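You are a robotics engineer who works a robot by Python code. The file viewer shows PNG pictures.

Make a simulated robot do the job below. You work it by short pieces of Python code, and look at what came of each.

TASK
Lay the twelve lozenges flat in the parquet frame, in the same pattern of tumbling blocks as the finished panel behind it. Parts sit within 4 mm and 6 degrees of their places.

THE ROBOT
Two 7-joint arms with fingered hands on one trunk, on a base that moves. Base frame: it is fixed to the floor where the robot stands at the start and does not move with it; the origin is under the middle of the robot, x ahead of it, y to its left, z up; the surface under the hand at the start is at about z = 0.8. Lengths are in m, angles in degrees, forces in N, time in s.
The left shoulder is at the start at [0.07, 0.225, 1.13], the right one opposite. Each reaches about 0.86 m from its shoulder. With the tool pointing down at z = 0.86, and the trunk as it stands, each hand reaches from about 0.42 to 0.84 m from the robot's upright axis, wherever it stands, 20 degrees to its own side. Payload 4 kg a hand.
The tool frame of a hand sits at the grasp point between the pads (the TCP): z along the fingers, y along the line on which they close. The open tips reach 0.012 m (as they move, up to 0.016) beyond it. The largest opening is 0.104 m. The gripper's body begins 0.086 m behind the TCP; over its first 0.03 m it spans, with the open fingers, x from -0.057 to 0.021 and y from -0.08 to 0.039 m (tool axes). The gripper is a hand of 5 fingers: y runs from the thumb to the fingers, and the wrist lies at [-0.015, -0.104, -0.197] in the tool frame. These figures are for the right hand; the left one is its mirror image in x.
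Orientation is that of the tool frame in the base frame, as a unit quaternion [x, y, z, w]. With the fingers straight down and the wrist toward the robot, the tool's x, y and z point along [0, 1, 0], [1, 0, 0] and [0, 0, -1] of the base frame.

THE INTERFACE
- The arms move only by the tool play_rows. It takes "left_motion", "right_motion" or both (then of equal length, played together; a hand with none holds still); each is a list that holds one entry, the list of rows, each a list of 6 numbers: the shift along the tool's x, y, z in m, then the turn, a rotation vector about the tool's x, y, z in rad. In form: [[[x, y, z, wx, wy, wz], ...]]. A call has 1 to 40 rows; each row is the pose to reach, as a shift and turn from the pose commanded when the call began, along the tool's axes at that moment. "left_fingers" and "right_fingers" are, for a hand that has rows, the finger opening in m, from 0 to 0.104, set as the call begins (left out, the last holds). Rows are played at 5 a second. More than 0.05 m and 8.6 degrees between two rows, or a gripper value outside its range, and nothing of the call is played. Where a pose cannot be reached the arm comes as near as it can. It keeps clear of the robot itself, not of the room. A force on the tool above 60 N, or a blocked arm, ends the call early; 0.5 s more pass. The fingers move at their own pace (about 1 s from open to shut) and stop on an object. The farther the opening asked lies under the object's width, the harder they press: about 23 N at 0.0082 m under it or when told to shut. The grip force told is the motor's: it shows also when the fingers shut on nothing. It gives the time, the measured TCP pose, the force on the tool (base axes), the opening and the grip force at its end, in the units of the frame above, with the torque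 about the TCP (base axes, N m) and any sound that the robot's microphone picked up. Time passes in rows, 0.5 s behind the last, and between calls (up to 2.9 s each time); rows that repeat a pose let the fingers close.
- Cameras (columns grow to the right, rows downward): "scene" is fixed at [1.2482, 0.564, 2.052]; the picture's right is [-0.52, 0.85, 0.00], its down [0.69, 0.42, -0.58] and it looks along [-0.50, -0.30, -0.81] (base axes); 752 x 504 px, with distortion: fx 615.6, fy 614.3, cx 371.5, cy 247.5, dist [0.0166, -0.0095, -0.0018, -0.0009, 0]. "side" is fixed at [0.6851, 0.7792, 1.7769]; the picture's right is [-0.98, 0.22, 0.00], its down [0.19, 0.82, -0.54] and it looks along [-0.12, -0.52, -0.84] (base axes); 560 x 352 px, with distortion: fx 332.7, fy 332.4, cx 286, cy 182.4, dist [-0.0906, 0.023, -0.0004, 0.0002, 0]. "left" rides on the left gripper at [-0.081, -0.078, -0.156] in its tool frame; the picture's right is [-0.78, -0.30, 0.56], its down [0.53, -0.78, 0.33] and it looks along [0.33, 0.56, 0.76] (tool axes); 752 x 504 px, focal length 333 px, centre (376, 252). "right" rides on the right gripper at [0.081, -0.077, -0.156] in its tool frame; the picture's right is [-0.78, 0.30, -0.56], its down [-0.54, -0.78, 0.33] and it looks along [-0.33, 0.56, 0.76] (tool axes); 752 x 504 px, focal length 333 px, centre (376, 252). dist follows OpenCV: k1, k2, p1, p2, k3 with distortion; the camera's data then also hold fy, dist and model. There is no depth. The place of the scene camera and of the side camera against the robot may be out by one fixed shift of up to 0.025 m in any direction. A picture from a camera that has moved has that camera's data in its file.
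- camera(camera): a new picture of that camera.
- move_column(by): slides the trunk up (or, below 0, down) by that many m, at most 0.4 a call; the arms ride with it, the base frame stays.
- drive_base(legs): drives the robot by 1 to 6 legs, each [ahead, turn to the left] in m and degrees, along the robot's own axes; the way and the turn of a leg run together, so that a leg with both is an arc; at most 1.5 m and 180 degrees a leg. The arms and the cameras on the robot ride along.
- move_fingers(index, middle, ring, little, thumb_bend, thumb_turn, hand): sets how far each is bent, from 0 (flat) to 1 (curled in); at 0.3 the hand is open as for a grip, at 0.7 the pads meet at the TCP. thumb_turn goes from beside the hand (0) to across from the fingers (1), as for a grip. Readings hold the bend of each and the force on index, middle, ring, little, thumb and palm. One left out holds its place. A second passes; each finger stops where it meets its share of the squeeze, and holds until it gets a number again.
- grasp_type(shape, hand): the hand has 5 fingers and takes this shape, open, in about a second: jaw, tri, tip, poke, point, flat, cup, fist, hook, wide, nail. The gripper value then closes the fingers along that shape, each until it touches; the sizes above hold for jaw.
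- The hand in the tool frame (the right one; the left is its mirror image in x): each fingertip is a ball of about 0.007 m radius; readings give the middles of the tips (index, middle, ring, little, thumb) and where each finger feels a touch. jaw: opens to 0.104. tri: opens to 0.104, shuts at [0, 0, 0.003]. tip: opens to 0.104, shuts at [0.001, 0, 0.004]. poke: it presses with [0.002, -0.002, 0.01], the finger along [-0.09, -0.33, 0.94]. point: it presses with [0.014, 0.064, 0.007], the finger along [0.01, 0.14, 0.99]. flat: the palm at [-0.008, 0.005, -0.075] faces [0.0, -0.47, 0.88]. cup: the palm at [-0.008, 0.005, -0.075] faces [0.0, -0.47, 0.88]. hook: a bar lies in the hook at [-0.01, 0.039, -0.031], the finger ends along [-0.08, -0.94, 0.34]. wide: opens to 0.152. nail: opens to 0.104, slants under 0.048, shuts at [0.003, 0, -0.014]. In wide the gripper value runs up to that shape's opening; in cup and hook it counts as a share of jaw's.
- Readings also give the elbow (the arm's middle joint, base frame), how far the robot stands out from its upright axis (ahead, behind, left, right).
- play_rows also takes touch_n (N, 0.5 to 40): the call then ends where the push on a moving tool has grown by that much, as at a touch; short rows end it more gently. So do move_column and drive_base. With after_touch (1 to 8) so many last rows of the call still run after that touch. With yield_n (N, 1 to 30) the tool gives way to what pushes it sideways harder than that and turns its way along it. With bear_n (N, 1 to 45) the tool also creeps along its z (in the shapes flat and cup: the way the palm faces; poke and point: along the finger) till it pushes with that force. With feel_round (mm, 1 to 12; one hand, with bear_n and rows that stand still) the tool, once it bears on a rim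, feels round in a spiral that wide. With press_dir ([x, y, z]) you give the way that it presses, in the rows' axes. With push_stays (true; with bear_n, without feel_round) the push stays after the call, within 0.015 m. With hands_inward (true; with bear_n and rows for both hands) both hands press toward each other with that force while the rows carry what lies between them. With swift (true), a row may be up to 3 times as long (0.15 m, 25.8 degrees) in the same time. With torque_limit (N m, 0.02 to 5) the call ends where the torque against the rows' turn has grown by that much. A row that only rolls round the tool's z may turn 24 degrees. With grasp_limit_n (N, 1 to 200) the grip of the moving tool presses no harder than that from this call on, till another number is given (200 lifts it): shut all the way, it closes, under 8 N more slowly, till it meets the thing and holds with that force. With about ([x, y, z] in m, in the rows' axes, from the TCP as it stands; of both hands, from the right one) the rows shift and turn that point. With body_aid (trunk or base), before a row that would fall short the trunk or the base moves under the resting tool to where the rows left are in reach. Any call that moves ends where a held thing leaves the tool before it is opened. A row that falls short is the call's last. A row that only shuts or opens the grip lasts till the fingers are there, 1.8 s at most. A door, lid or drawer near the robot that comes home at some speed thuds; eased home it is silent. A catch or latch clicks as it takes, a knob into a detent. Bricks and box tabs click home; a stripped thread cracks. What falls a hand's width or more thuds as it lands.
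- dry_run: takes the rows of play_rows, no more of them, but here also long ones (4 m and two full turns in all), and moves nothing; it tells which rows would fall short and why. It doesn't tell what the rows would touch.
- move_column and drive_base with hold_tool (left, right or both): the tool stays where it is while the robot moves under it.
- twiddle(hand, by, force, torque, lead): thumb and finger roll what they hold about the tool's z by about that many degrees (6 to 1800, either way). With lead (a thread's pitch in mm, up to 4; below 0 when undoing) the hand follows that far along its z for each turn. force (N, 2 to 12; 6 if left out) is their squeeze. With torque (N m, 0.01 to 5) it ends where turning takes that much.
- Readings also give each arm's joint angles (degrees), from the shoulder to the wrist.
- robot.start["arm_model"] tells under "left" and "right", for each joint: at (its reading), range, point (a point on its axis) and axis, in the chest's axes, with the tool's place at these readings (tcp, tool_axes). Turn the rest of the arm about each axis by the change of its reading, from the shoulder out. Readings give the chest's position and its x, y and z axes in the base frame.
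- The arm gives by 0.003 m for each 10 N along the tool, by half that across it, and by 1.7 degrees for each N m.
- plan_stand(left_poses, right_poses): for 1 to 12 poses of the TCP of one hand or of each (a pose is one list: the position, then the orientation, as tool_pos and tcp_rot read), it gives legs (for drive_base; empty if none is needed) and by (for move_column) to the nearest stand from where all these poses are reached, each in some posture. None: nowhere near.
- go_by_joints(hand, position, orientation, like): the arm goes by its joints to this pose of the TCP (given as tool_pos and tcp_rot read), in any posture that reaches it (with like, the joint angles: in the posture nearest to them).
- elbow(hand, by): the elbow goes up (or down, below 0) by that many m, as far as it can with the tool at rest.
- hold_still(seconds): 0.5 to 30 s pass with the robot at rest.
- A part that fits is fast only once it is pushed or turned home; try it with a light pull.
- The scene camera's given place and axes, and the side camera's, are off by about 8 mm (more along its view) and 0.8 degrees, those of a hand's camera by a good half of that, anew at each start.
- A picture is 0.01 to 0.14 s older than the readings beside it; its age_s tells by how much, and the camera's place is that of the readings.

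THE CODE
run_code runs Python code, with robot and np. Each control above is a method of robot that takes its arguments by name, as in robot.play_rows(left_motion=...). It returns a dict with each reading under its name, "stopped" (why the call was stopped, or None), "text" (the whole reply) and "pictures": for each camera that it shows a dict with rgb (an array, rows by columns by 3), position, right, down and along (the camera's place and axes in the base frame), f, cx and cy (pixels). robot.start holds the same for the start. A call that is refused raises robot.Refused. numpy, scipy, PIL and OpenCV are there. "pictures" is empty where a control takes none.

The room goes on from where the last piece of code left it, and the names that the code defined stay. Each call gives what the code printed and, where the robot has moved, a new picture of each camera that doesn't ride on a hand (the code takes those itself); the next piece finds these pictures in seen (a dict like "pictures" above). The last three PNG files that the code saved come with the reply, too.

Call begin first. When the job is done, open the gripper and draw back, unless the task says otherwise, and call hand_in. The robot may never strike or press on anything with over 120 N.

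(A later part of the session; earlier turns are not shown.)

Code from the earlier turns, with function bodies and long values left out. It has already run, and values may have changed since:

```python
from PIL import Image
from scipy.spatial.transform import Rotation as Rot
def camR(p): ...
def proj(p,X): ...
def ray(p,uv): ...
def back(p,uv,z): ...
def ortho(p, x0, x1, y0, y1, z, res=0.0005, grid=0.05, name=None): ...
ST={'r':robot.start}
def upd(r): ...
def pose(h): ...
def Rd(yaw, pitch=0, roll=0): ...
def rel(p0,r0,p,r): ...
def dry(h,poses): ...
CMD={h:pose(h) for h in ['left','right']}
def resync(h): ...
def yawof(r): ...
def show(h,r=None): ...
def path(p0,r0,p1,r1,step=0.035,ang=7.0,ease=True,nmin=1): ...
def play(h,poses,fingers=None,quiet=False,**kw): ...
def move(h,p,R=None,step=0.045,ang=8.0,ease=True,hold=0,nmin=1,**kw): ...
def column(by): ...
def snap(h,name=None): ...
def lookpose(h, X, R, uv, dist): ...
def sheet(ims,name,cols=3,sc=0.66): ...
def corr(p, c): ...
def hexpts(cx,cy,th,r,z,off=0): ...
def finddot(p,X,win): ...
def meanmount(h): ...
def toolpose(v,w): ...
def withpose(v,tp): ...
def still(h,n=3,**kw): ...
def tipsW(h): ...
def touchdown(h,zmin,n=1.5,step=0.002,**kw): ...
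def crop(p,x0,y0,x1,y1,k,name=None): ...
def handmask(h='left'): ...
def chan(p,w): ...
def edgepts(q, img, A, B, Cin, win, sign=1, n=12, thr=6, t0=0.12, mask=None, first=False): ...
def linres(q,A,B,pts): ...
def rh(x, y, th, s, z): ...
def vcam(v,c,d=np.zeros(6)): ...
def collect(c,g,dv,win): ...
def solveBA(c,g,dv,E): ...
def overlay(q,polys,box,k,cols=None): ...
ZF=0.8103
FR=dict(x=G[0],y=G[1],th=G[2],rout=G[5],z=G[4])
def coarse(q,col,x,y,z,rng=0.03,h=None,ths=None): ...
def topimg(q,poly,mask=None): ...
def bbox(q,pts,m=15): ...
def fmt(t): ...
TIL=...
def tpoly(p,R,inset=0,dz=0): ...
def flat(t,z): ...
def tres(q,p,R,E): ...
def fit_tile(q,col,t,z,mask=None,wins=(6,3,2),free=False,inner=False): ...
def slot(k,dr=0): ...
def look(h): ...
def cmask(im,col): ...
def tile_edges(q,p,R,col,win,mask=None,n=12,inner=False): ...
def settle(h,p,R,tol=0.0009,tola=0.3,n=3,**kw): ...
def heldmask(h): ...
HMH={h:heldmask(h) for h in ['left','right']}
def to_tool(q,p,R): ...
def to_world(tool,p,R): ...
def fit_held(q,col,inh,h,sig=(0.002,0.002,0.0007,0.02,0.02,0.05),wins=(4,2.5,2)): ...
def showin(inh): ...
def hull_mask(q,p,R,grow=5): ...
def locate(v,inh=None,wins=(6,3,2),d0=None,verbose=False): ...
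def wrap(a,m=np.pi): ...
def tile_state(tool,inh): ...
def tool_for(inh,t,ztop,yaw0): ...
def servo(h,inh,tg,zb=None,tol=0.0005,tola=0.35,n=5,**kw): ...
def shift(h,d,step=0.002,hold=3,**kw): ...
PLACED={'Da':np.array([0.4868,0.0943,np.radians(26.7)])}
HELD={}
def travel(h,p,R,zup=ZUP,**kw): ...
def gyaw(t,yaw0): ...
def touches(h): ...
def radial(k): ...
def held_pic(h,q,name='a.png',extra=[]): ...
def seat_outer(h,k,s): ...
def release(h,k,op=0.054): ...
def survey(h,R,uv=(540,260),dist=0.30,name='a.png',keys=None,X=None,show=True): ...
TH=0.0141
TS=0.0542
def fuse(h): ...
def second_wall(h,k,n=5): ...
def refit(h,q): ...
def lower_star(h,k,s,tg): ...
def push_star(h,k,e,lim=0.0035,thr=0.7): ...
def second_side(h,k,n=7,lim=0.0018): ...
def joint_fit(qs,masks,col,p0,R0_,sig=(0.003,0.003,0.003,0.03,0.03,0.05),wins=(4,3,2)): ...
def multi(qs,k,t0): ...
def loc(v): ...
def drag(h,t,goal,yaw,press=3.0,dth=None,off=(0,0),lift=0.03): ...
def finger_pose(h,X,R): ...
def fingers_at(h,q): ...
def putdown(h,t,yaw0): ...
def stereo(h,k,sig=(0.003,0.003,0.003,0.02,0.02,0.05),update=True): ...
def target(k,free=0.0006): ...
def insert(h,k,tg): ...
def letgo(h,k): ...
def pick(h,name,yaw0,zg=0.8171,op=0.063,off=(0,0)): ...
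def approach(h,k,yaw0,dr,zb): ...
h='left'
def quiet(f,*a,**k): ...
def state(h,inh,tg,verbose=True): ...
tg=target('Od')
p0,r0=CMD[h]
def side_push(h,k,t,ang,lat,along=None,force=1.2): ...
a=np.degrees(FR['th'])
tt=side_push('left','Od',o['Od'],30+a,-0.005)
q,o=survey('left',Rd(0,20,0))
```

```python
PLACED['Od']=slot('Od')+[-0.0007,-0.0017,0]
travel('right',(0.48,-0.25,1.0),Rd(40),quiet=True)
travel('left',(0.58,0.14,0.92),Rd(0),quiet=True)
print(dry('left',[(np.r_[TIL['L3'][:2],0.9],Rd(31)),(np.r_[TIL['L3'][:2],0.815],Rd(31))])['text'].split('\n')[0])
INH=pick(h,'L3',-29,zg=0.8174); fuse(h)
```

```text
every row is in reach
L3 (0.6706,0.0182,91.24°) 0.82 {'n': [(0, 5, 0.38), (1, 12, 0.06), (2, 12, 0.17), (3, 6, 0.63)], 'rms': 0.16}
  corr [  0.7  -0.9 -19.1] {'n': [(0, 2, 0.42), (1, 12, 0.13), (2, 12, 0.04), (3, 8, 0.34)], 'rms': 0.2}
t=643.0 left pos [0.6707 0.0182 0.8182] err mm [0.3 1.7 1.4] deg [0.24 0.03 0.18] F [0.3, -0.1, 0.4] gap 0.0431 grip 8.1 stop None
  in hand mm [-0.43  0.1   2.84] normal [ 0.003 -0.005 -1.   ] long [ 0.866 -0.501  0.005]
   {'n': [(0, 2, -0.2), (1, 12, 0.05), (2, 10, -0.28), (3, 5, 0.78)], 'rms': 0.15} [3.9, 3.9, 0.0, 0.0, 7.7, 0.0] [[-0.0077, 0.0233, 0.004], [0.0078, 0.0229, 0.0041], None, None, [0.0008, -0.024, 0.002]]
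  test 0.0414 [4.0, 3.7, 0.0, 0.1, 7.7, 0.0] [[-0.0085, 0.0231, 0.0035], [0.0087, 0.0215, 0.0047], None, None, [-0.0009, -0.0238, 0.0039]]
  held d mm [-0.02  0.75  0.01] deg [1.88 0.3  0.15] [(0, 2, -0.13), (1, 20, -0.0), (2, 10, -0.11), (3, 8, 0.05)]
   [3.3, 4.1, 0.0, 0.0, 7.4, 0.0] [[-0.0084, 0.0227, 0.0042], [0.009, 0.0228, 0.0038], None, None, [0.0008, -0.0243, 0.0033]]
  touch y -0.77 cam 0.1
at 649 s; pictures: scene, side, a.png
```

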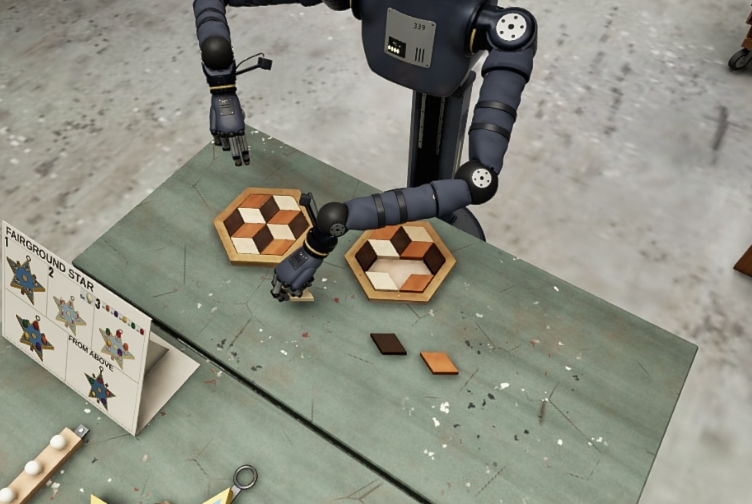

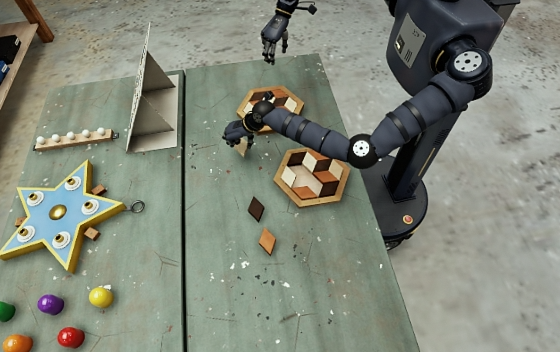

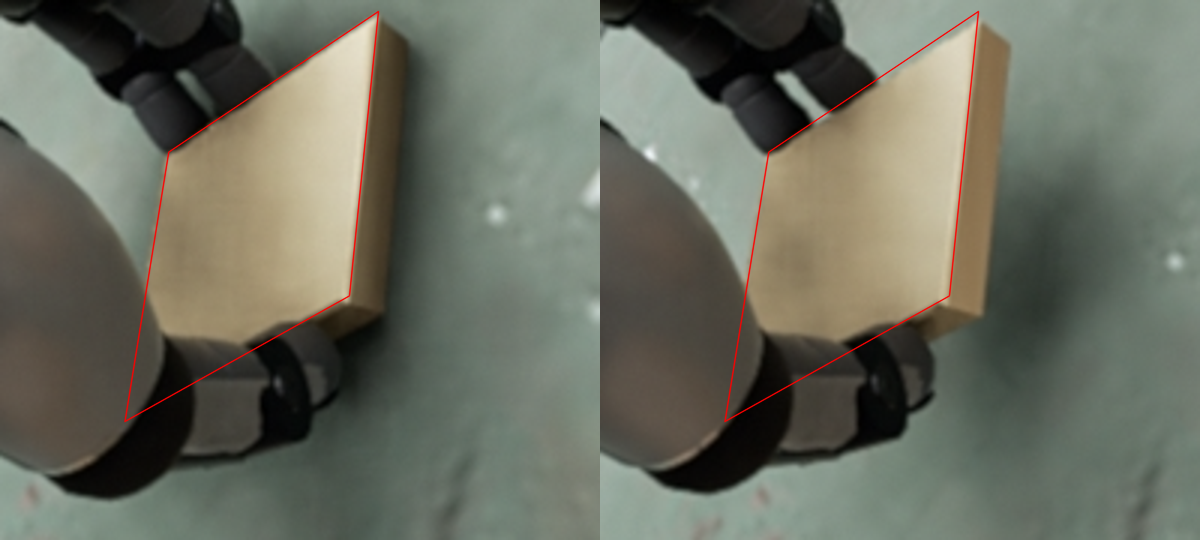

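```python
shift(h,np.array([0,0,-0.033]),step=0.008,hold=2,quiet=True)
ims=[]
for i in range(3):
    q=look(h); ims.append(overlay(q,[tpoly(*to_world(q['tool'],*INH))],(290,230,450,410),4))
    r=ST['r']; print(r['time_s'],r['left_finger_gap'],r['left_finger forces'],touches(h),np.array(r['left_fingertips'])[4])
    if i<2: still(h,20,quiet=True)
sheet(ims,'a.png',3,1.0)
```

```text
650.2 0.0404 [3.6, 4.0, 0.1, 0.0, 7.6, 0.0] [[-0.0091, 0.0229, 0.0036], [0.0087, 0.0234, 0.0046], None, None, [-0.0001, -0.0237, 0.004]] [-0.0003 -0.0301  0.0026]
654.4 0.0404 [3.6, 4.1, 0.0, 0.0, 7.6, 0.0] [[-0.0086, 0.0232, 0.0046], [0.0094, 0.023, 0.0039], None, None, [0.0004, -0.0234, 0.0049]] [-0.0003 -0.0301  0.0026]
658.5 0.0406 [3.8, 4.3, 0.0, 0.1, 8.0, 0.0] [[-0.0083, 0.023, 0.0033], [0.008, 0.0231, 0.0035], None, None, [-0.0004, -0.0241, 0.0043]] [-0.0003 -0.0301  0.0026]
at 659 s; pictures: scene, side, a.png
```

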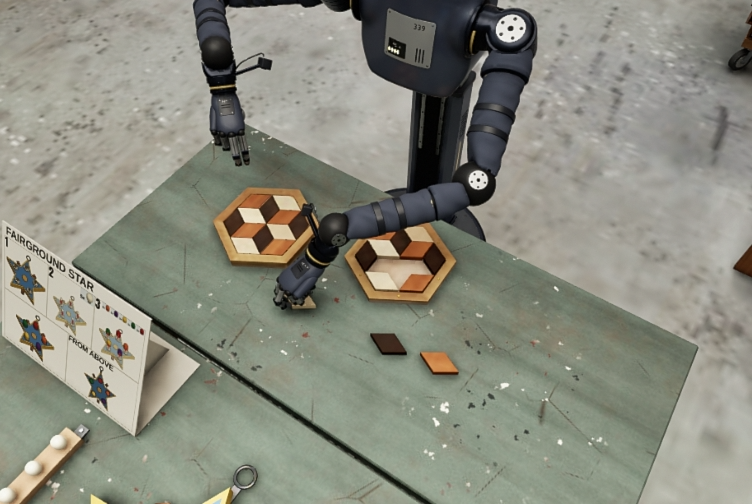

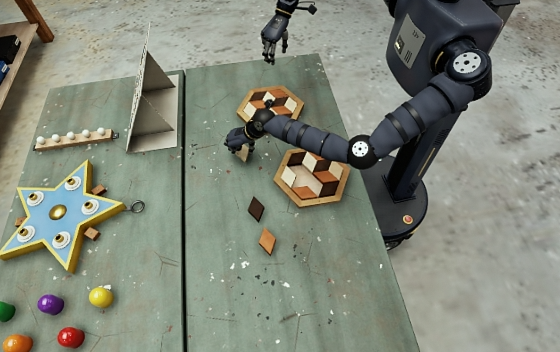

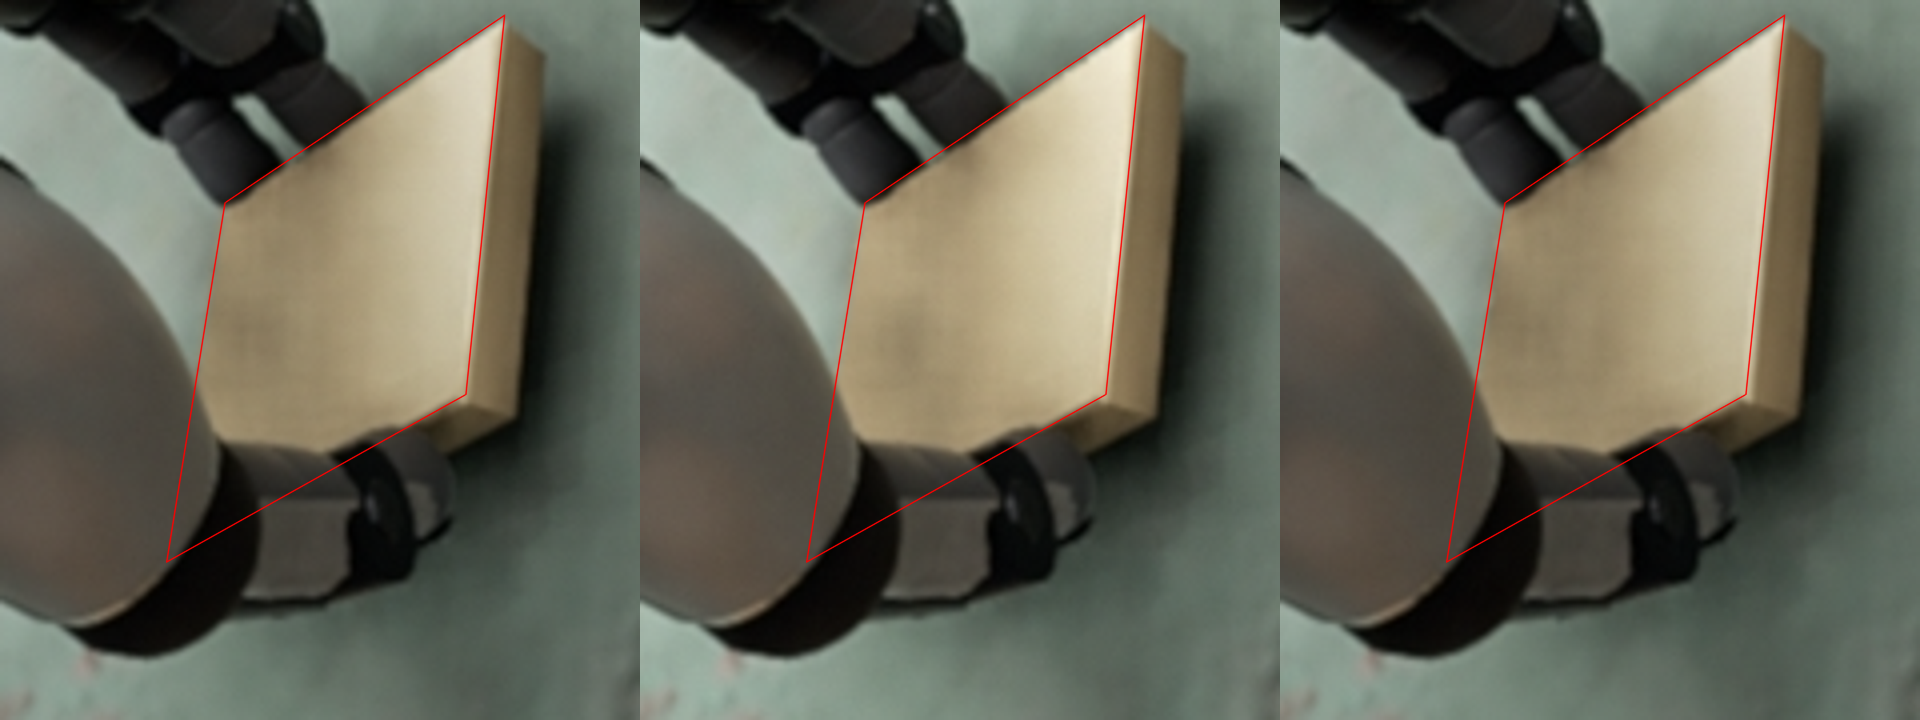

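```python
r=shift(h,np.array([0,0,-0.018]),step=0.0015,hold=0,touch_n=2.0,quiet=True)
still(h,3,fingers=0.063,quiet=True); shift(h,np.array([0,0,0.04]),step=0.012,hold=0,quiet=True); HELD.pop(h)
INH=pick(h,'L3',-29,zg=0.8164); fuse(h); print(ST['r']['left_finger_gap'])
```

```text
t=661.1 left pos [0.6702 0.0174 0.8183] err mm [-0.2  0.9  7.5] deg [0.34 0.09 0.17] F [-0.8, -0.8, 0.3] gap 0.041 grip 7.9 stop stopped in row 10 (left hand): the force on the tool changed by as much as was asked; the commanded pose now lies on the row's line, as far along as the tool got
L3 (0.6710,0.0176,90.46°) 0.82 {'n': [(0, 5, 0.5), (1, 12, 0.1), (2, 12, 0.15), (3, 7, 0.46)], 'rms': 0.19}
  corr [ -0.6   0.  -19.5] {'n': [(0, 2, 0.7), (1, 12, 0.08), (2, 12, 0.14), (3, 7, 0.27)], 'rms': 0.21}
t=671.8 left pos [0.6709 0.0183 0.8165] err mm [0.7 1.5 0.1] deg [-0.23 -0.23  0.02] F [-0.9, 0.6, 0.5] gap 0.0421 grip 7.8 stop None
  in hand mm [ 0.13 -0.95  1.35] normal [-0.001  0.001 -1.   ] long [ 0.87  -0.493 -0.001]
   {'n': [(1, 12, 0.1), (2, 10, -0.0), (3, 4, 0.72)], 'rms': 0.18} [3.5, 4.5, 0.1, 0.0, 8.1, 0.0] [[-0.0089, 0.0203, 0.0036], [0.0074, 0.0208, 0.0041], None, None, [0.0001, -0.0253, 0.0029]]
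  test 0.0403 [4.1, 3.9, 0.0, 0.1, 8.0, 0.0] [[-0.009, 0.0219, 0.0042], [0.0089, 0.0216, 0.0046], None, None, [0.0002, -0.0251, 0.0024]]
  held d mm [0.12 0.13 0.07] deg [1.15 0.16 1.27] [(0, 2, -0.07), (1, 20, 0.03), (2, 10, -0.09), (3, 7, 0.1)]
   [4.1, 3.9, 0.1, 0.1, 8.0, 0.0] [[-0.0092, 0.0207, 0.0035], [0.0091, 0.0225, 0.0045], None, None, [-0.0003, -0.0255, 0.0024]]
  touch y -1.95 cam -0.95
0.0403
at 677 s; pictures: scene, side, a.png
```

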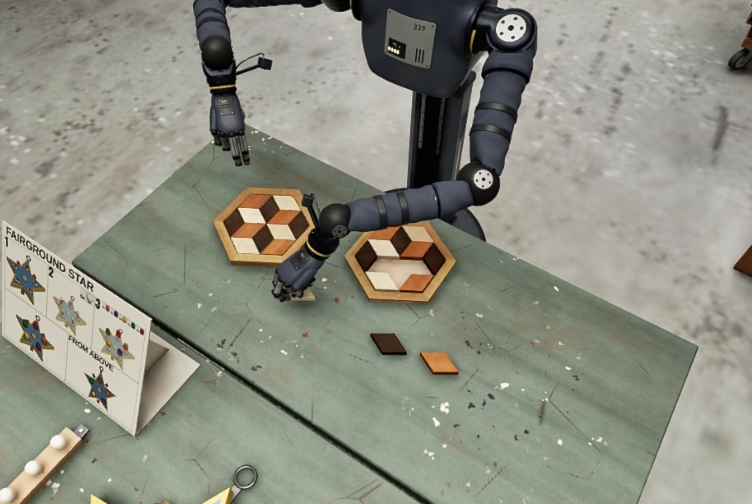

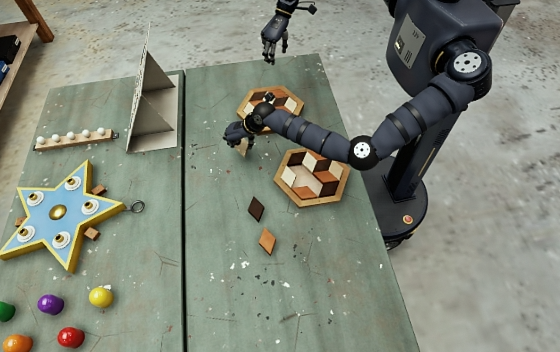

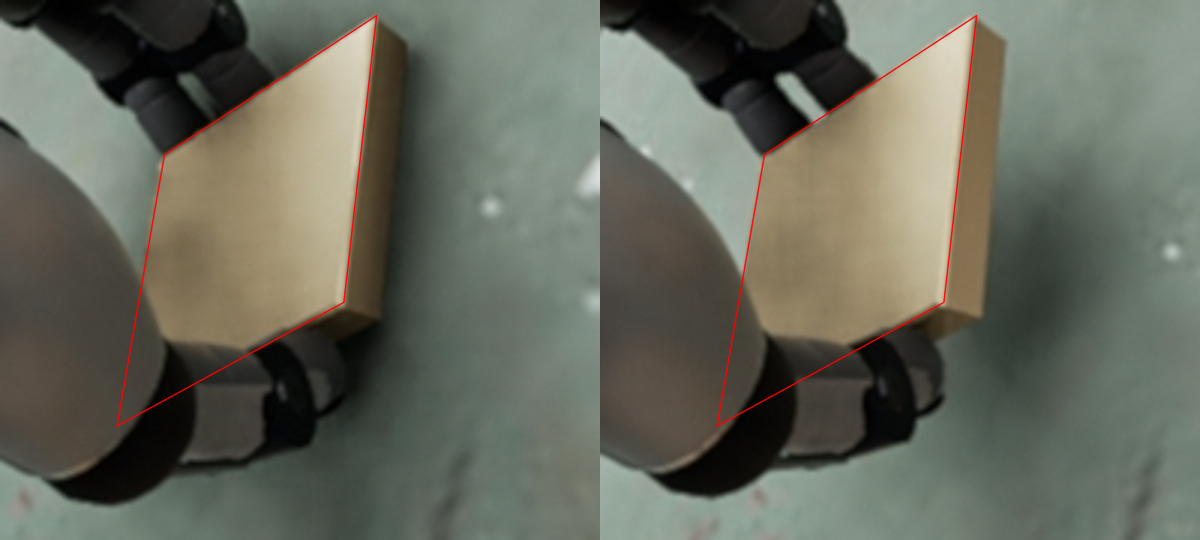

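```python
q,s,e=approach(h,'Lc',-33,-0.0005,0.021)
travel('right',(0.49,0.02,0.89),Rd(80),quiet=True)
INH=stereo(h,'Lc')
```

```text
err [-0.84  1.75] 0.75° bottom 29.3 inh [ 0.6 -1.1  1.3] touch y -1.6 F [-0.2, -0.44, -0.31] [4.1, 4.0, 0.0, 0.0, 7.9]
  err [0.92 0.37] -0.17° bottom 21.4 inh [ 0.5 -1.1  1.3] touch y -1.7 F [-0.13, -0.16, -0.47] [4.1, 4.0, 0.1, 0.0, 7.9]
  loc [-0.62  1.01  0.39] [0.08 0.01 0.02] [(1, 11, -0.07), (2, 23, 0.01), (3, 24, -0.02), (4, 24, 0.03), (5, 22, 0.01)]
  loc [ 0.11 -1.07  1.6 ] [ 0.1  -0.02  0.04] [(0, 12, -0.05), (1, 15, -0.01), (2, 24, -0.02), (3, 24, -0.02), (4, 24, -0.01), (5, 10, -0.02)]
d mm [-1.07  0.25  1.29] deg [-0.56 -0.13 -0.21]
[(1, 20, -0.02, 0.26), (2, 12, 0.01, 0.22), (3, 7, -0.05, 0.26)]
[(0, 13, -0.03, 0.42), (1, 20, 0.03, 0.09), (2, 6, -0.01, 0.28), (3, 15, -0.01, 0.45)]
  in hand mm [ 0.1  -2.18  0.06] normal [ 0.006 -0.006 -1.   ] long [ 0.866 -0.5    0.008]
  touch y -1.75 cam -1.15
at 686 s; pictures: scene, side, b.png, c.png
```

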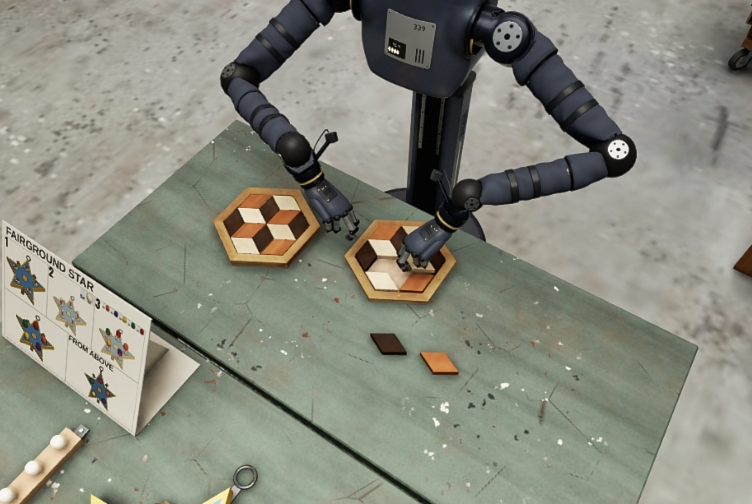

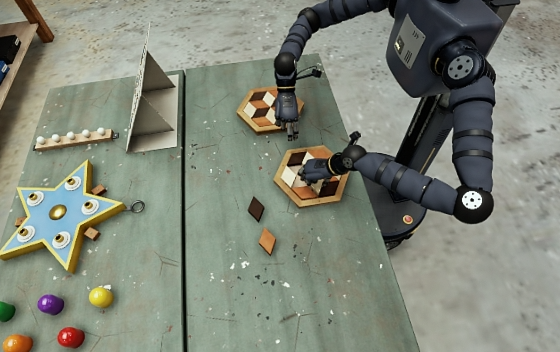

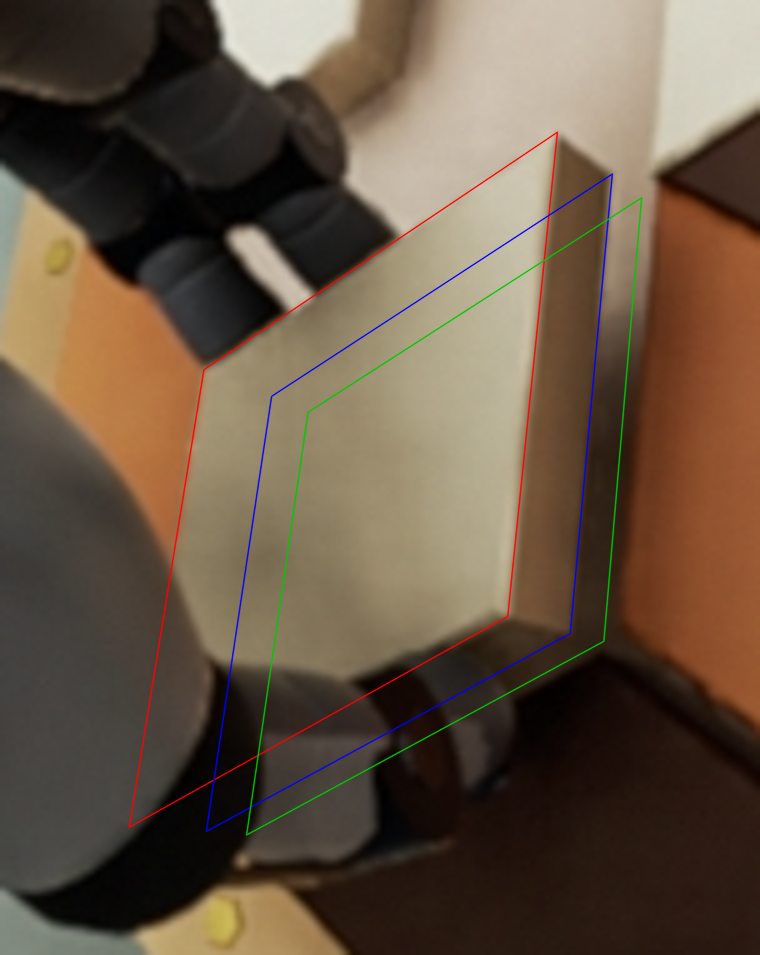

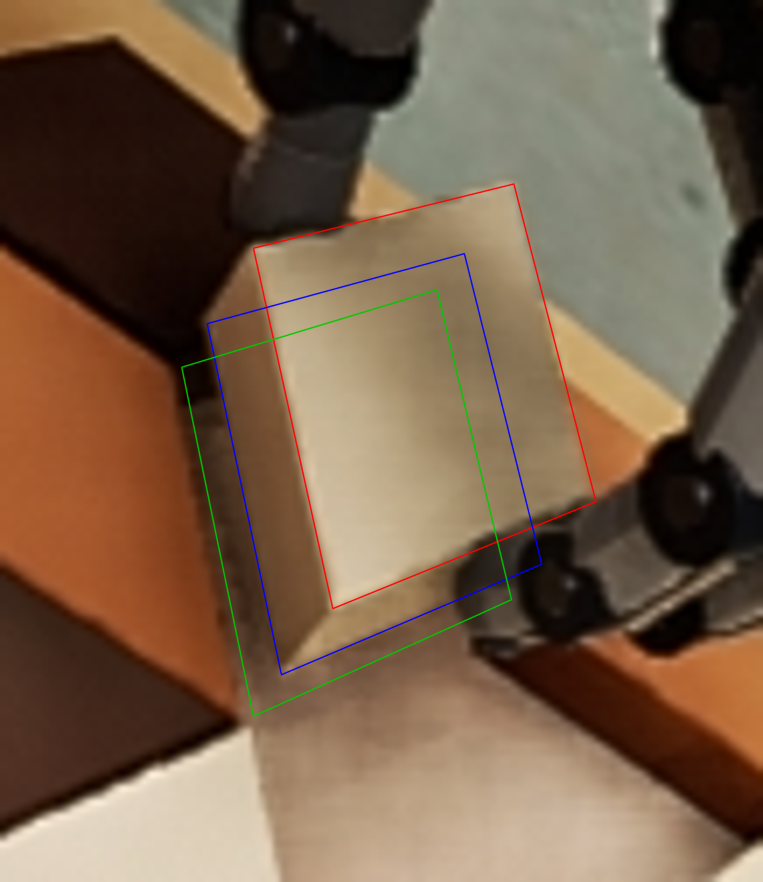

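```python
tg=target('Lc')
q,s,e=insert(h,'Lc',tg)
stereo(h,'Lc',update=False);
```

```text
Db free
  Oa Od play mm 3.12
  target offset [-0.12 -0.88] radial -0.88
  err [-0.04  1.08] -0.25° bottom 22.6 inh [ 0.1 -2.1  0.1] touch y -1.7 F [-0.13, -0.12, -0.58] [4.1, 3.8, 0.0, 0.0, 7.9]
  err [-0.11  0.02] -0.57° bottom 17.9 inh [ 0.2 -2.1  0.1] touch y -1.8 F [-0.22, 0.2, -0.22] [3.7, 4.3, 0.1, 0.0, 8.0]
  err [0.33 0.36] -0.19° bottom 17.6 inh [ 0.1 -2.   0.1] touch y -2.0 F [0.09, -0.37, -0.07] [3.6, 4.3, 0.0, 0.1, 7.9]
  err [0.24 0.22] -0.28° bottom 17.6 inh [ 0.1 -2.   0. ] touch y -1.8 F [-0.26, -0.1, 0.01] [3.6, 4.3, 0.1, 0.1, 8.0]
  err [ 0.53 -0.99] -0.31° bottom 13.7 inh [ 0. -2.  0.] touch y -1.6 F [0.1, 0.04, -0.46] [3.7, 4.3, 0.0, 0.1, 8.0]
t=690.3 left pos [0.4541 0.2137 0.8381] err mm [0.8 1.  7.1] deg [-0.36 -0.06 -0.16] F [1.1, 0.3, 0.8] gap 0.0411 grip 8.2 stop stopped in row 2 (left hand): the force on the tool changed by as much as was asked; the commanded pose now lies on the row's line, as far along as the tool got
  err [ 0.61 -0.85] -0.81° bottom 13.0 inh [ 0.2 -1.9  0. ] touch y -2.3 F [0.07, 0.21, 0.43] [4.2, 4.1, 0.0, 0.0, 8.9]
  loc [ 0.09 -0.29 -0.7 ] [0.14 0.06 0.04] [(1, 11, -0.03), (2, 20, 0.04), (3, 24, 0.0), (4, 24, 0.04), (5, 23, 0.03)]
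  loc [ 0.06 -1.12  1.5 ] [ 0.06 -0.01  0.02] [(0, 10, -0.0), (1, 18, 0.02), (2, 24, 0.02), (3, 24, -0.02), (4, 24, -0.0), (5, 10, -0.04)]
d mm [-0.14  0.24  0.2 ] deg [ 1.02 -0.81  0.65]
[(1, 20, -0.02, 0.16), (2, 10, -0.05, 0.52), (3, 7, 0.18, 0.14)]
[(0, 17, -0.01, 0.5), (1, 20, 0.05, 0.09), (2, 7, -0.0, 0.23), (3, 17, -0.12, 0.25)]
  in hand mm [ 0.31 -2.11 -0.16] normal [-0.017 -0.008 -1.   ] long [ 0.872 -0.49  -0.011]
  touch y -2.3 cam -1.86
at 691 s; pictures: scene, side, b.png, c.png
```

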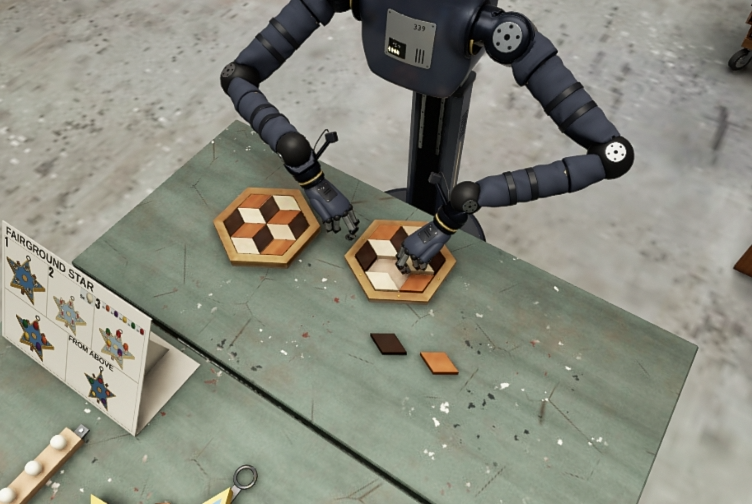

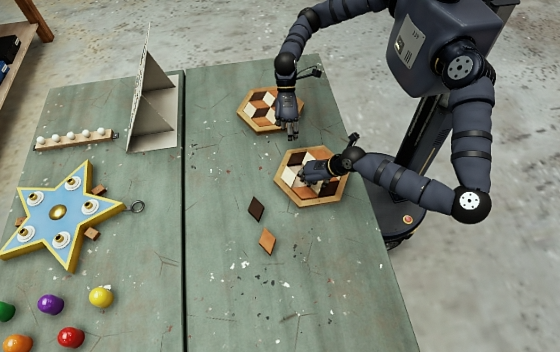

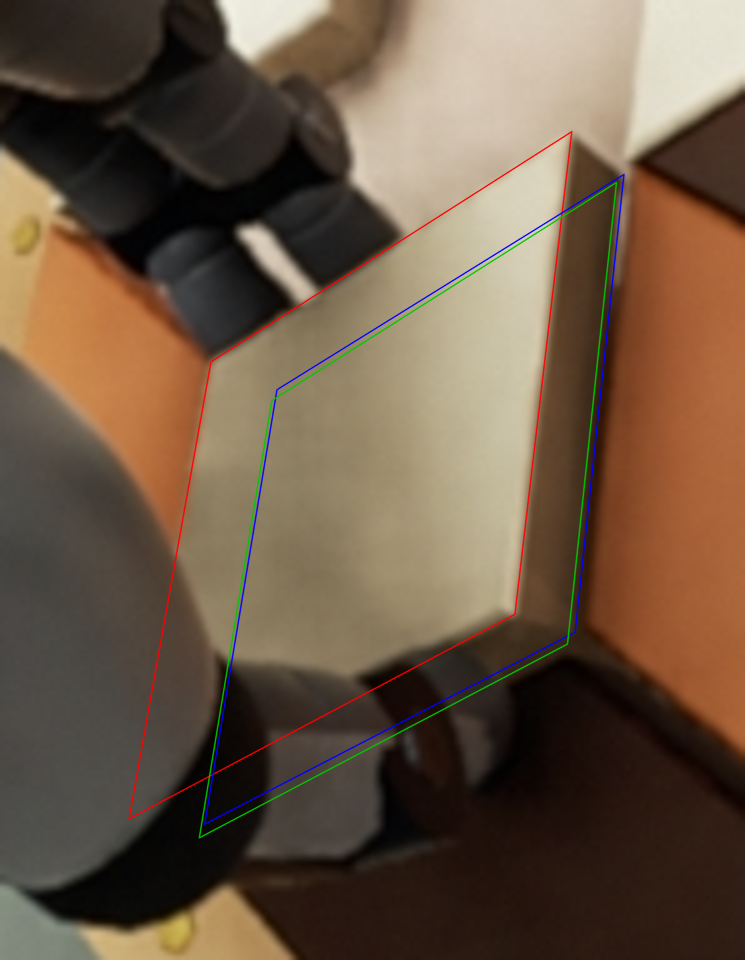

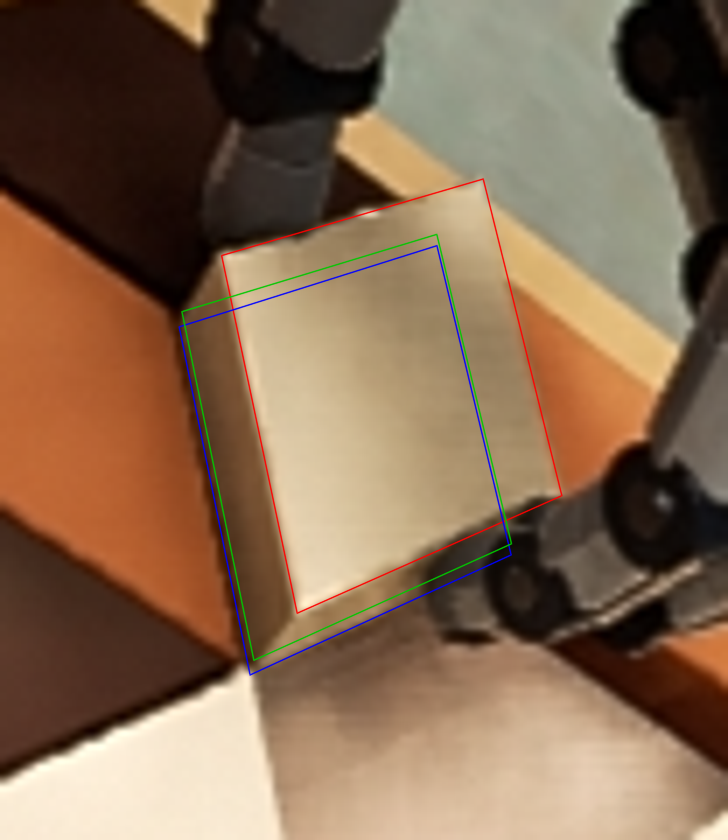

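```python
letgo(h,'Lc')
travel('right',(0.50,-0.14,0.95),Rd(60),quiet=True)
q,o=survey('left',Rd(0,20,0))
```

```text
t=697.3 right pos [ 0.498  -0.1422  0.955 ] err mm [-2.  -2.2  5. ] deg [-0.01 -0.47  0.2 ] F [0.3, -0.6, 0.3] gap 0.0631 grip 0.0 stop None
OFF: 
Traceback (most recent call last):
  File "code77", line 3, in <module>
    travel('right',(0.50,-0.14,0.95),Rd(60),quiet=True)
    ~~~~~~^^^^^^^^^^^^^^^^^^^^^^^^^^^^^^^^^^^^^^^^^^^^^
  File "code26", line 17, in travel
    if r['stopped'] or np.linalg.norm(pose(h)[0]-p)>0.005: raise RuntimeError('travel failed')
                                                           ^^^^^^^^^^^^^^^^^^^^^^^^^^^^^^^^^^^
RuntimeError: travel failed
at 697 s; pictures: scene, side, b.png, c.png
```

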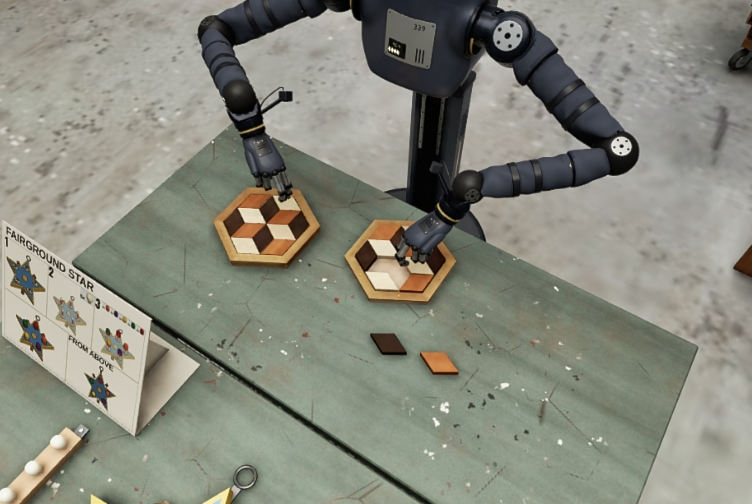

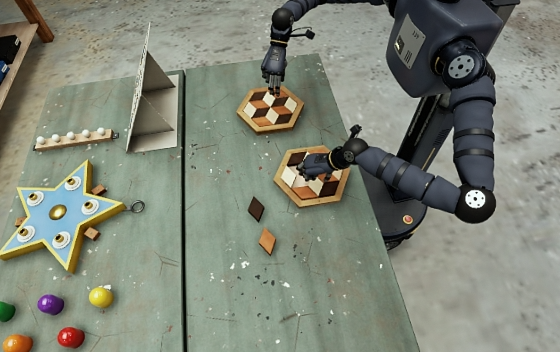

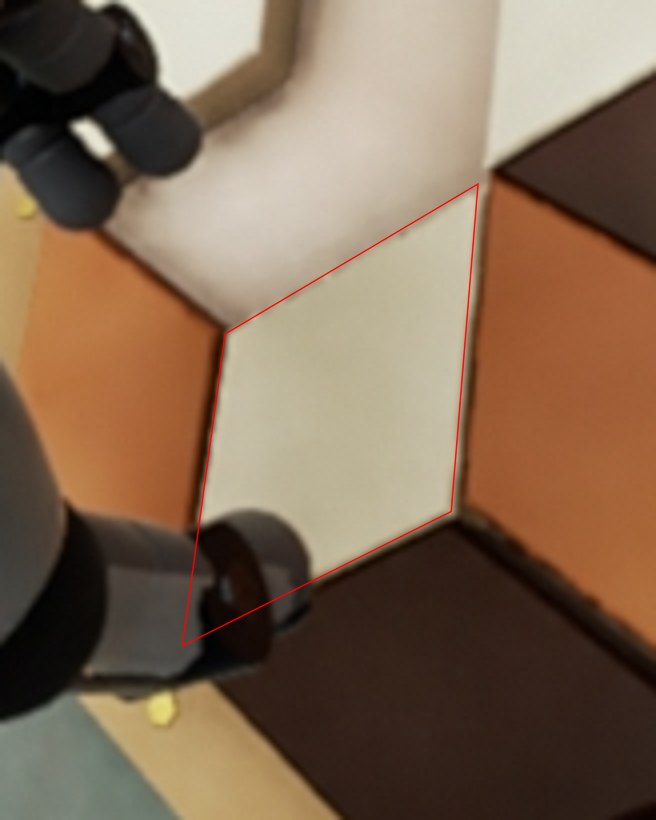

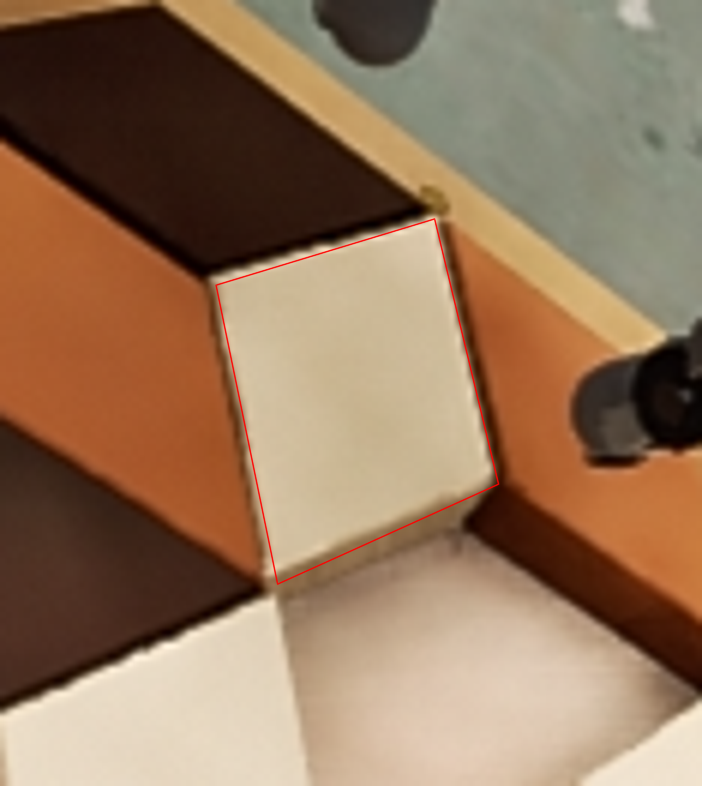

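```python
q,o=survey('left',Rd(0,20,0))
```

```text
loc [0.6  0.62 0.58] [ 0.01 -0.05 -0.01] [(0, 22, 0.04), (1, 23, 0.02), (2, 24, -0.03), (3, 21, 0.03), (4, 21, -0.0), (5, 24, -0.11)]
Da off mm [ 0.32 -0.2 ] 0.12 {'n': [(0, 12, 0.03), (1, 12, -0.11), (2, 12, 0.03), (3, 12, -0.09)], 'rms': 0.04}
Lb off mm [-0.46 -0.37] 0.44 {'n': [(0, 12, -0.2), (1, 12, -0.25), (2, 12, -0.26), (3, 12, -0.37)], 'rms': 0.23}
Db off mm [-0.28  0.26] 0.12 {'n': [(0, 12, -0.17), (1, 12, -0.3), (2, 12, -0.14), (3, 12, -0.45)], 'rms': 0.23}
Oa off mm [1.11 0.45] -0.23 {'n': [(0, 11, 0.23), (1, 12, 0.72), (2, 12, 0.15), (3, 12, 0.09)], 'rms': 0.2}
Ob off mm [ 0.39 -0.13] 0.75 {'n': [(0, 5, -1.97), (1, 12, -0.46), (2, 12, -0.17), (3, 12, -0.35)], 'rms': 0.36}
La off mm [ 0.48 -0.03] 0.04 {'n': [(0, 12, 0.13), (1, 12, 0.17), (2, 12, 0.1), (3, 12, 0.19)], 'rms': 0.15}
Ld off mm [-0.32 -0.97] -0.23 {'n': [(0, 12, 0.33), (1, 12, 0.02), (2, 12, 0.21), (3, 12, 0.04)], 'rms': 0.15}
Dd off mm [-0.26 -1.36] 0.48 {'n': [(0, 12, 0.35), (1, 12, 1.15), (2, 12, 0.34), (3, 12, 0.34)], 'rms': 0.39}
Od off mm [-1.25 -2.02] 0.62 {'n': [(0, 12, 0.15), (1, 12, -0.26), (2, 12, 0.07), (3, 12, -0.2)], 'rms': 0.21}
Lc off mm [-0.89  0.07] -1.08 {'n': [(0, 12, 0.0), (1, 12, 0.21), (2, 12, 0.03), (3, 12, 0.2)], 'rms': 0.12}
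at 700 s; pictures: scene, side, a.png
```

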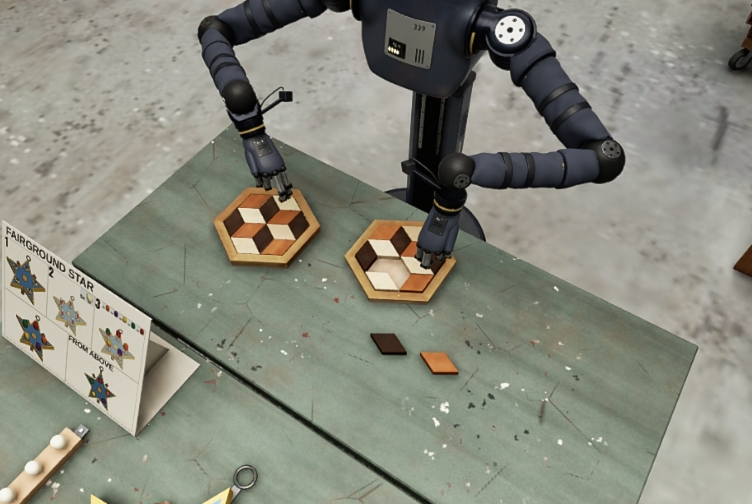

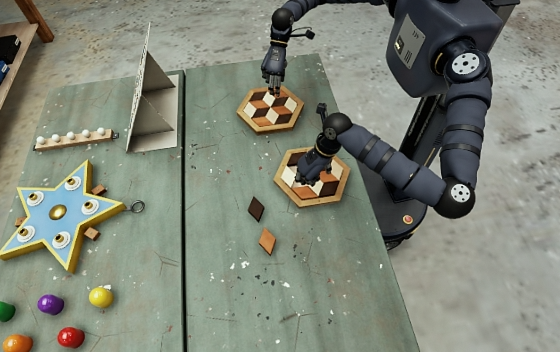

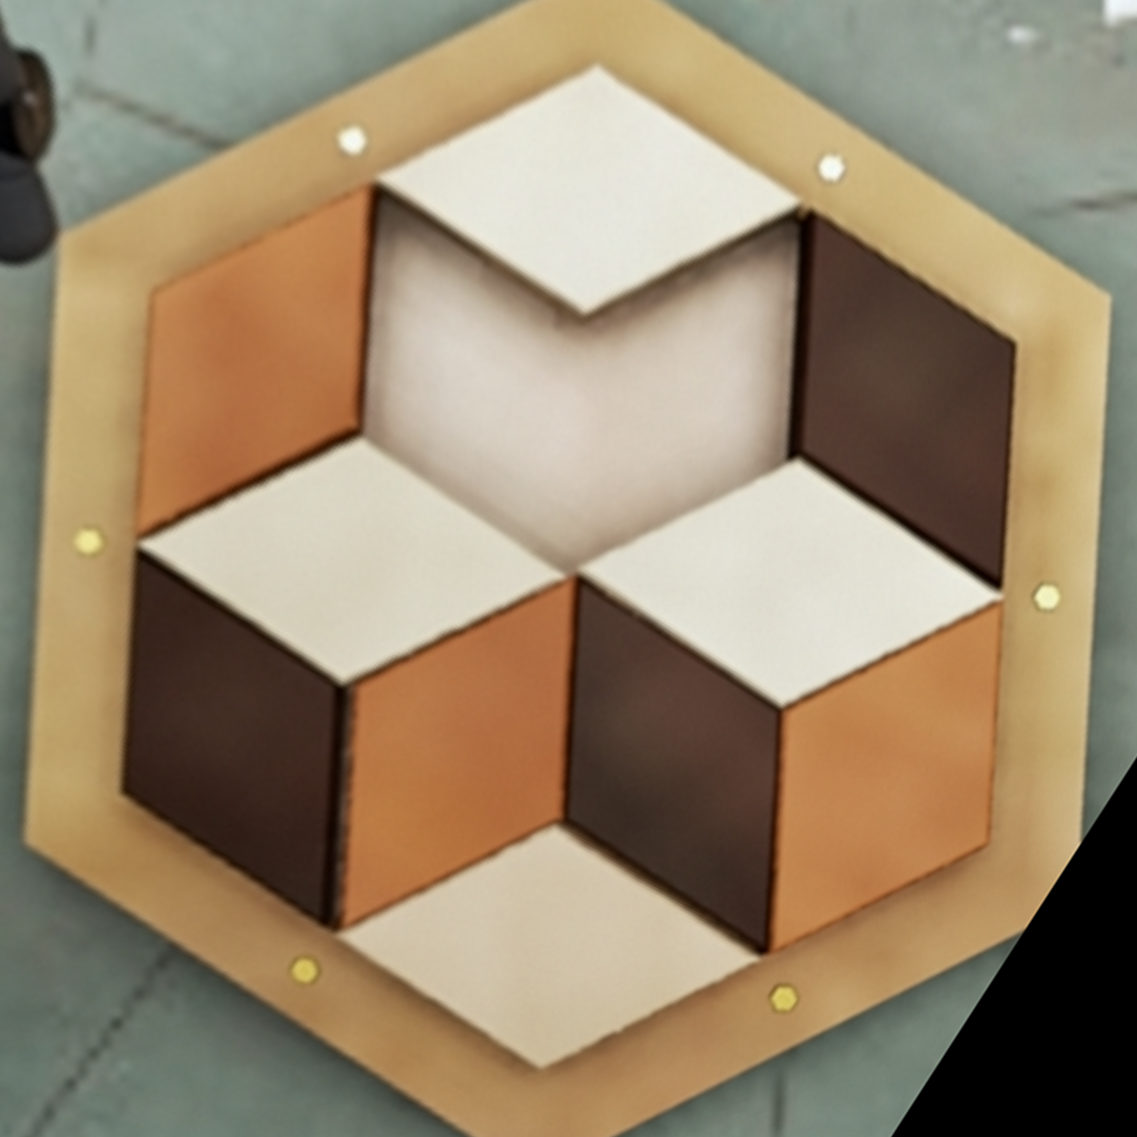

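```python
tt=side_push('left','Lc',o['Lc'],-30+a,-0.005,force=0.9); PLACED['Lc']=tt
move(h,CMD[h][0]+[0,0,0.03],Rd(-30),quiet=True)
INH=pick(h,'O4',-30,zg=0.8166); fuse(h); print(ST['r']['left_finger_gap'])
```

```text
[-1.1   0.04] -0.73 [ 0.13  0.03 -0.17] [0.1, 0.2] 0.15
[-1.07  0.3 ] 0.04 [ 0.24 -0.2   0.11] [0.1, 0.3] 0.22
[-1.25  0.58] 0.42 [ 0.89 -0.53  0.22] [0.7, 0.6] 0.14
O4 (0.6493,0.3749,89.97°) 0.79 {'n': [(0, 5, 0.06), (1, 12, 0.1), (2, 12, 0.03), (3, 7, 0.14)], 'rms': 0.14}
  corr [ -0.2   0.3 -19.5] {'n': [(0, 2, 0.2), (1, 12, 0.11), (2, 12, 0.04), (3, 7, 0.71)], 'rms': 0.29}
t=723.0 left pos [0.6501 0.3746 0.8167] err mm [ 0.3 -0.2  0.3] deg [0.34 0.07 0.16] F [0.6, -0.7, 0.3] gap 0.0424 grip 8.1 stop None
  in hand mm [-0.99  0.27  1.33] normal [ 0.003 -0.002 -1.   ] long [ 0.869 -0.495  0.003]
   {'n': [(0, 2, -0.01), (1, 12, 0.1), (2, 9, -0.76), (3, 5, 0.31)], 'rms': 0.2} [3.9, 3.5, 0.0, 0.1, 7.1, 0.0] [[-0.0088, 0.0224, 0.0037], [0.0092, 0.0216, 0.004], None, None, [-0.0009, -0.0252, 0.0027]]
  test 0.0424 [3.7, 3.4, 0.0, 0.0, 7.1, 0.0] [[-0.0089, 0.0221, 0.0033], [0.0087, 0.0218, 0.004], None, None, [-0.0002, -0.0243, 0.0022]]
  held d mm [-0.03  0.99 -0.36] deg [1.8  0.11 0.02] [(0, 2, -0.18), (1, 20, 0.01), (2, 17, -0.04), (3, 8, -0.01)]
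   [3.5, 3.9, 0.0, 0.0, 7.4, 0.0] [[-0.0084, 0.0224, 0.0036], [0.0091, 0.0224, 0.0029], None, None, [-0.0004, -0.0247, 0.0028]]
  touch y -1.15 cam 0.27
0.0427
at 728 s; pictures: scene, side, b.png, a.png
```

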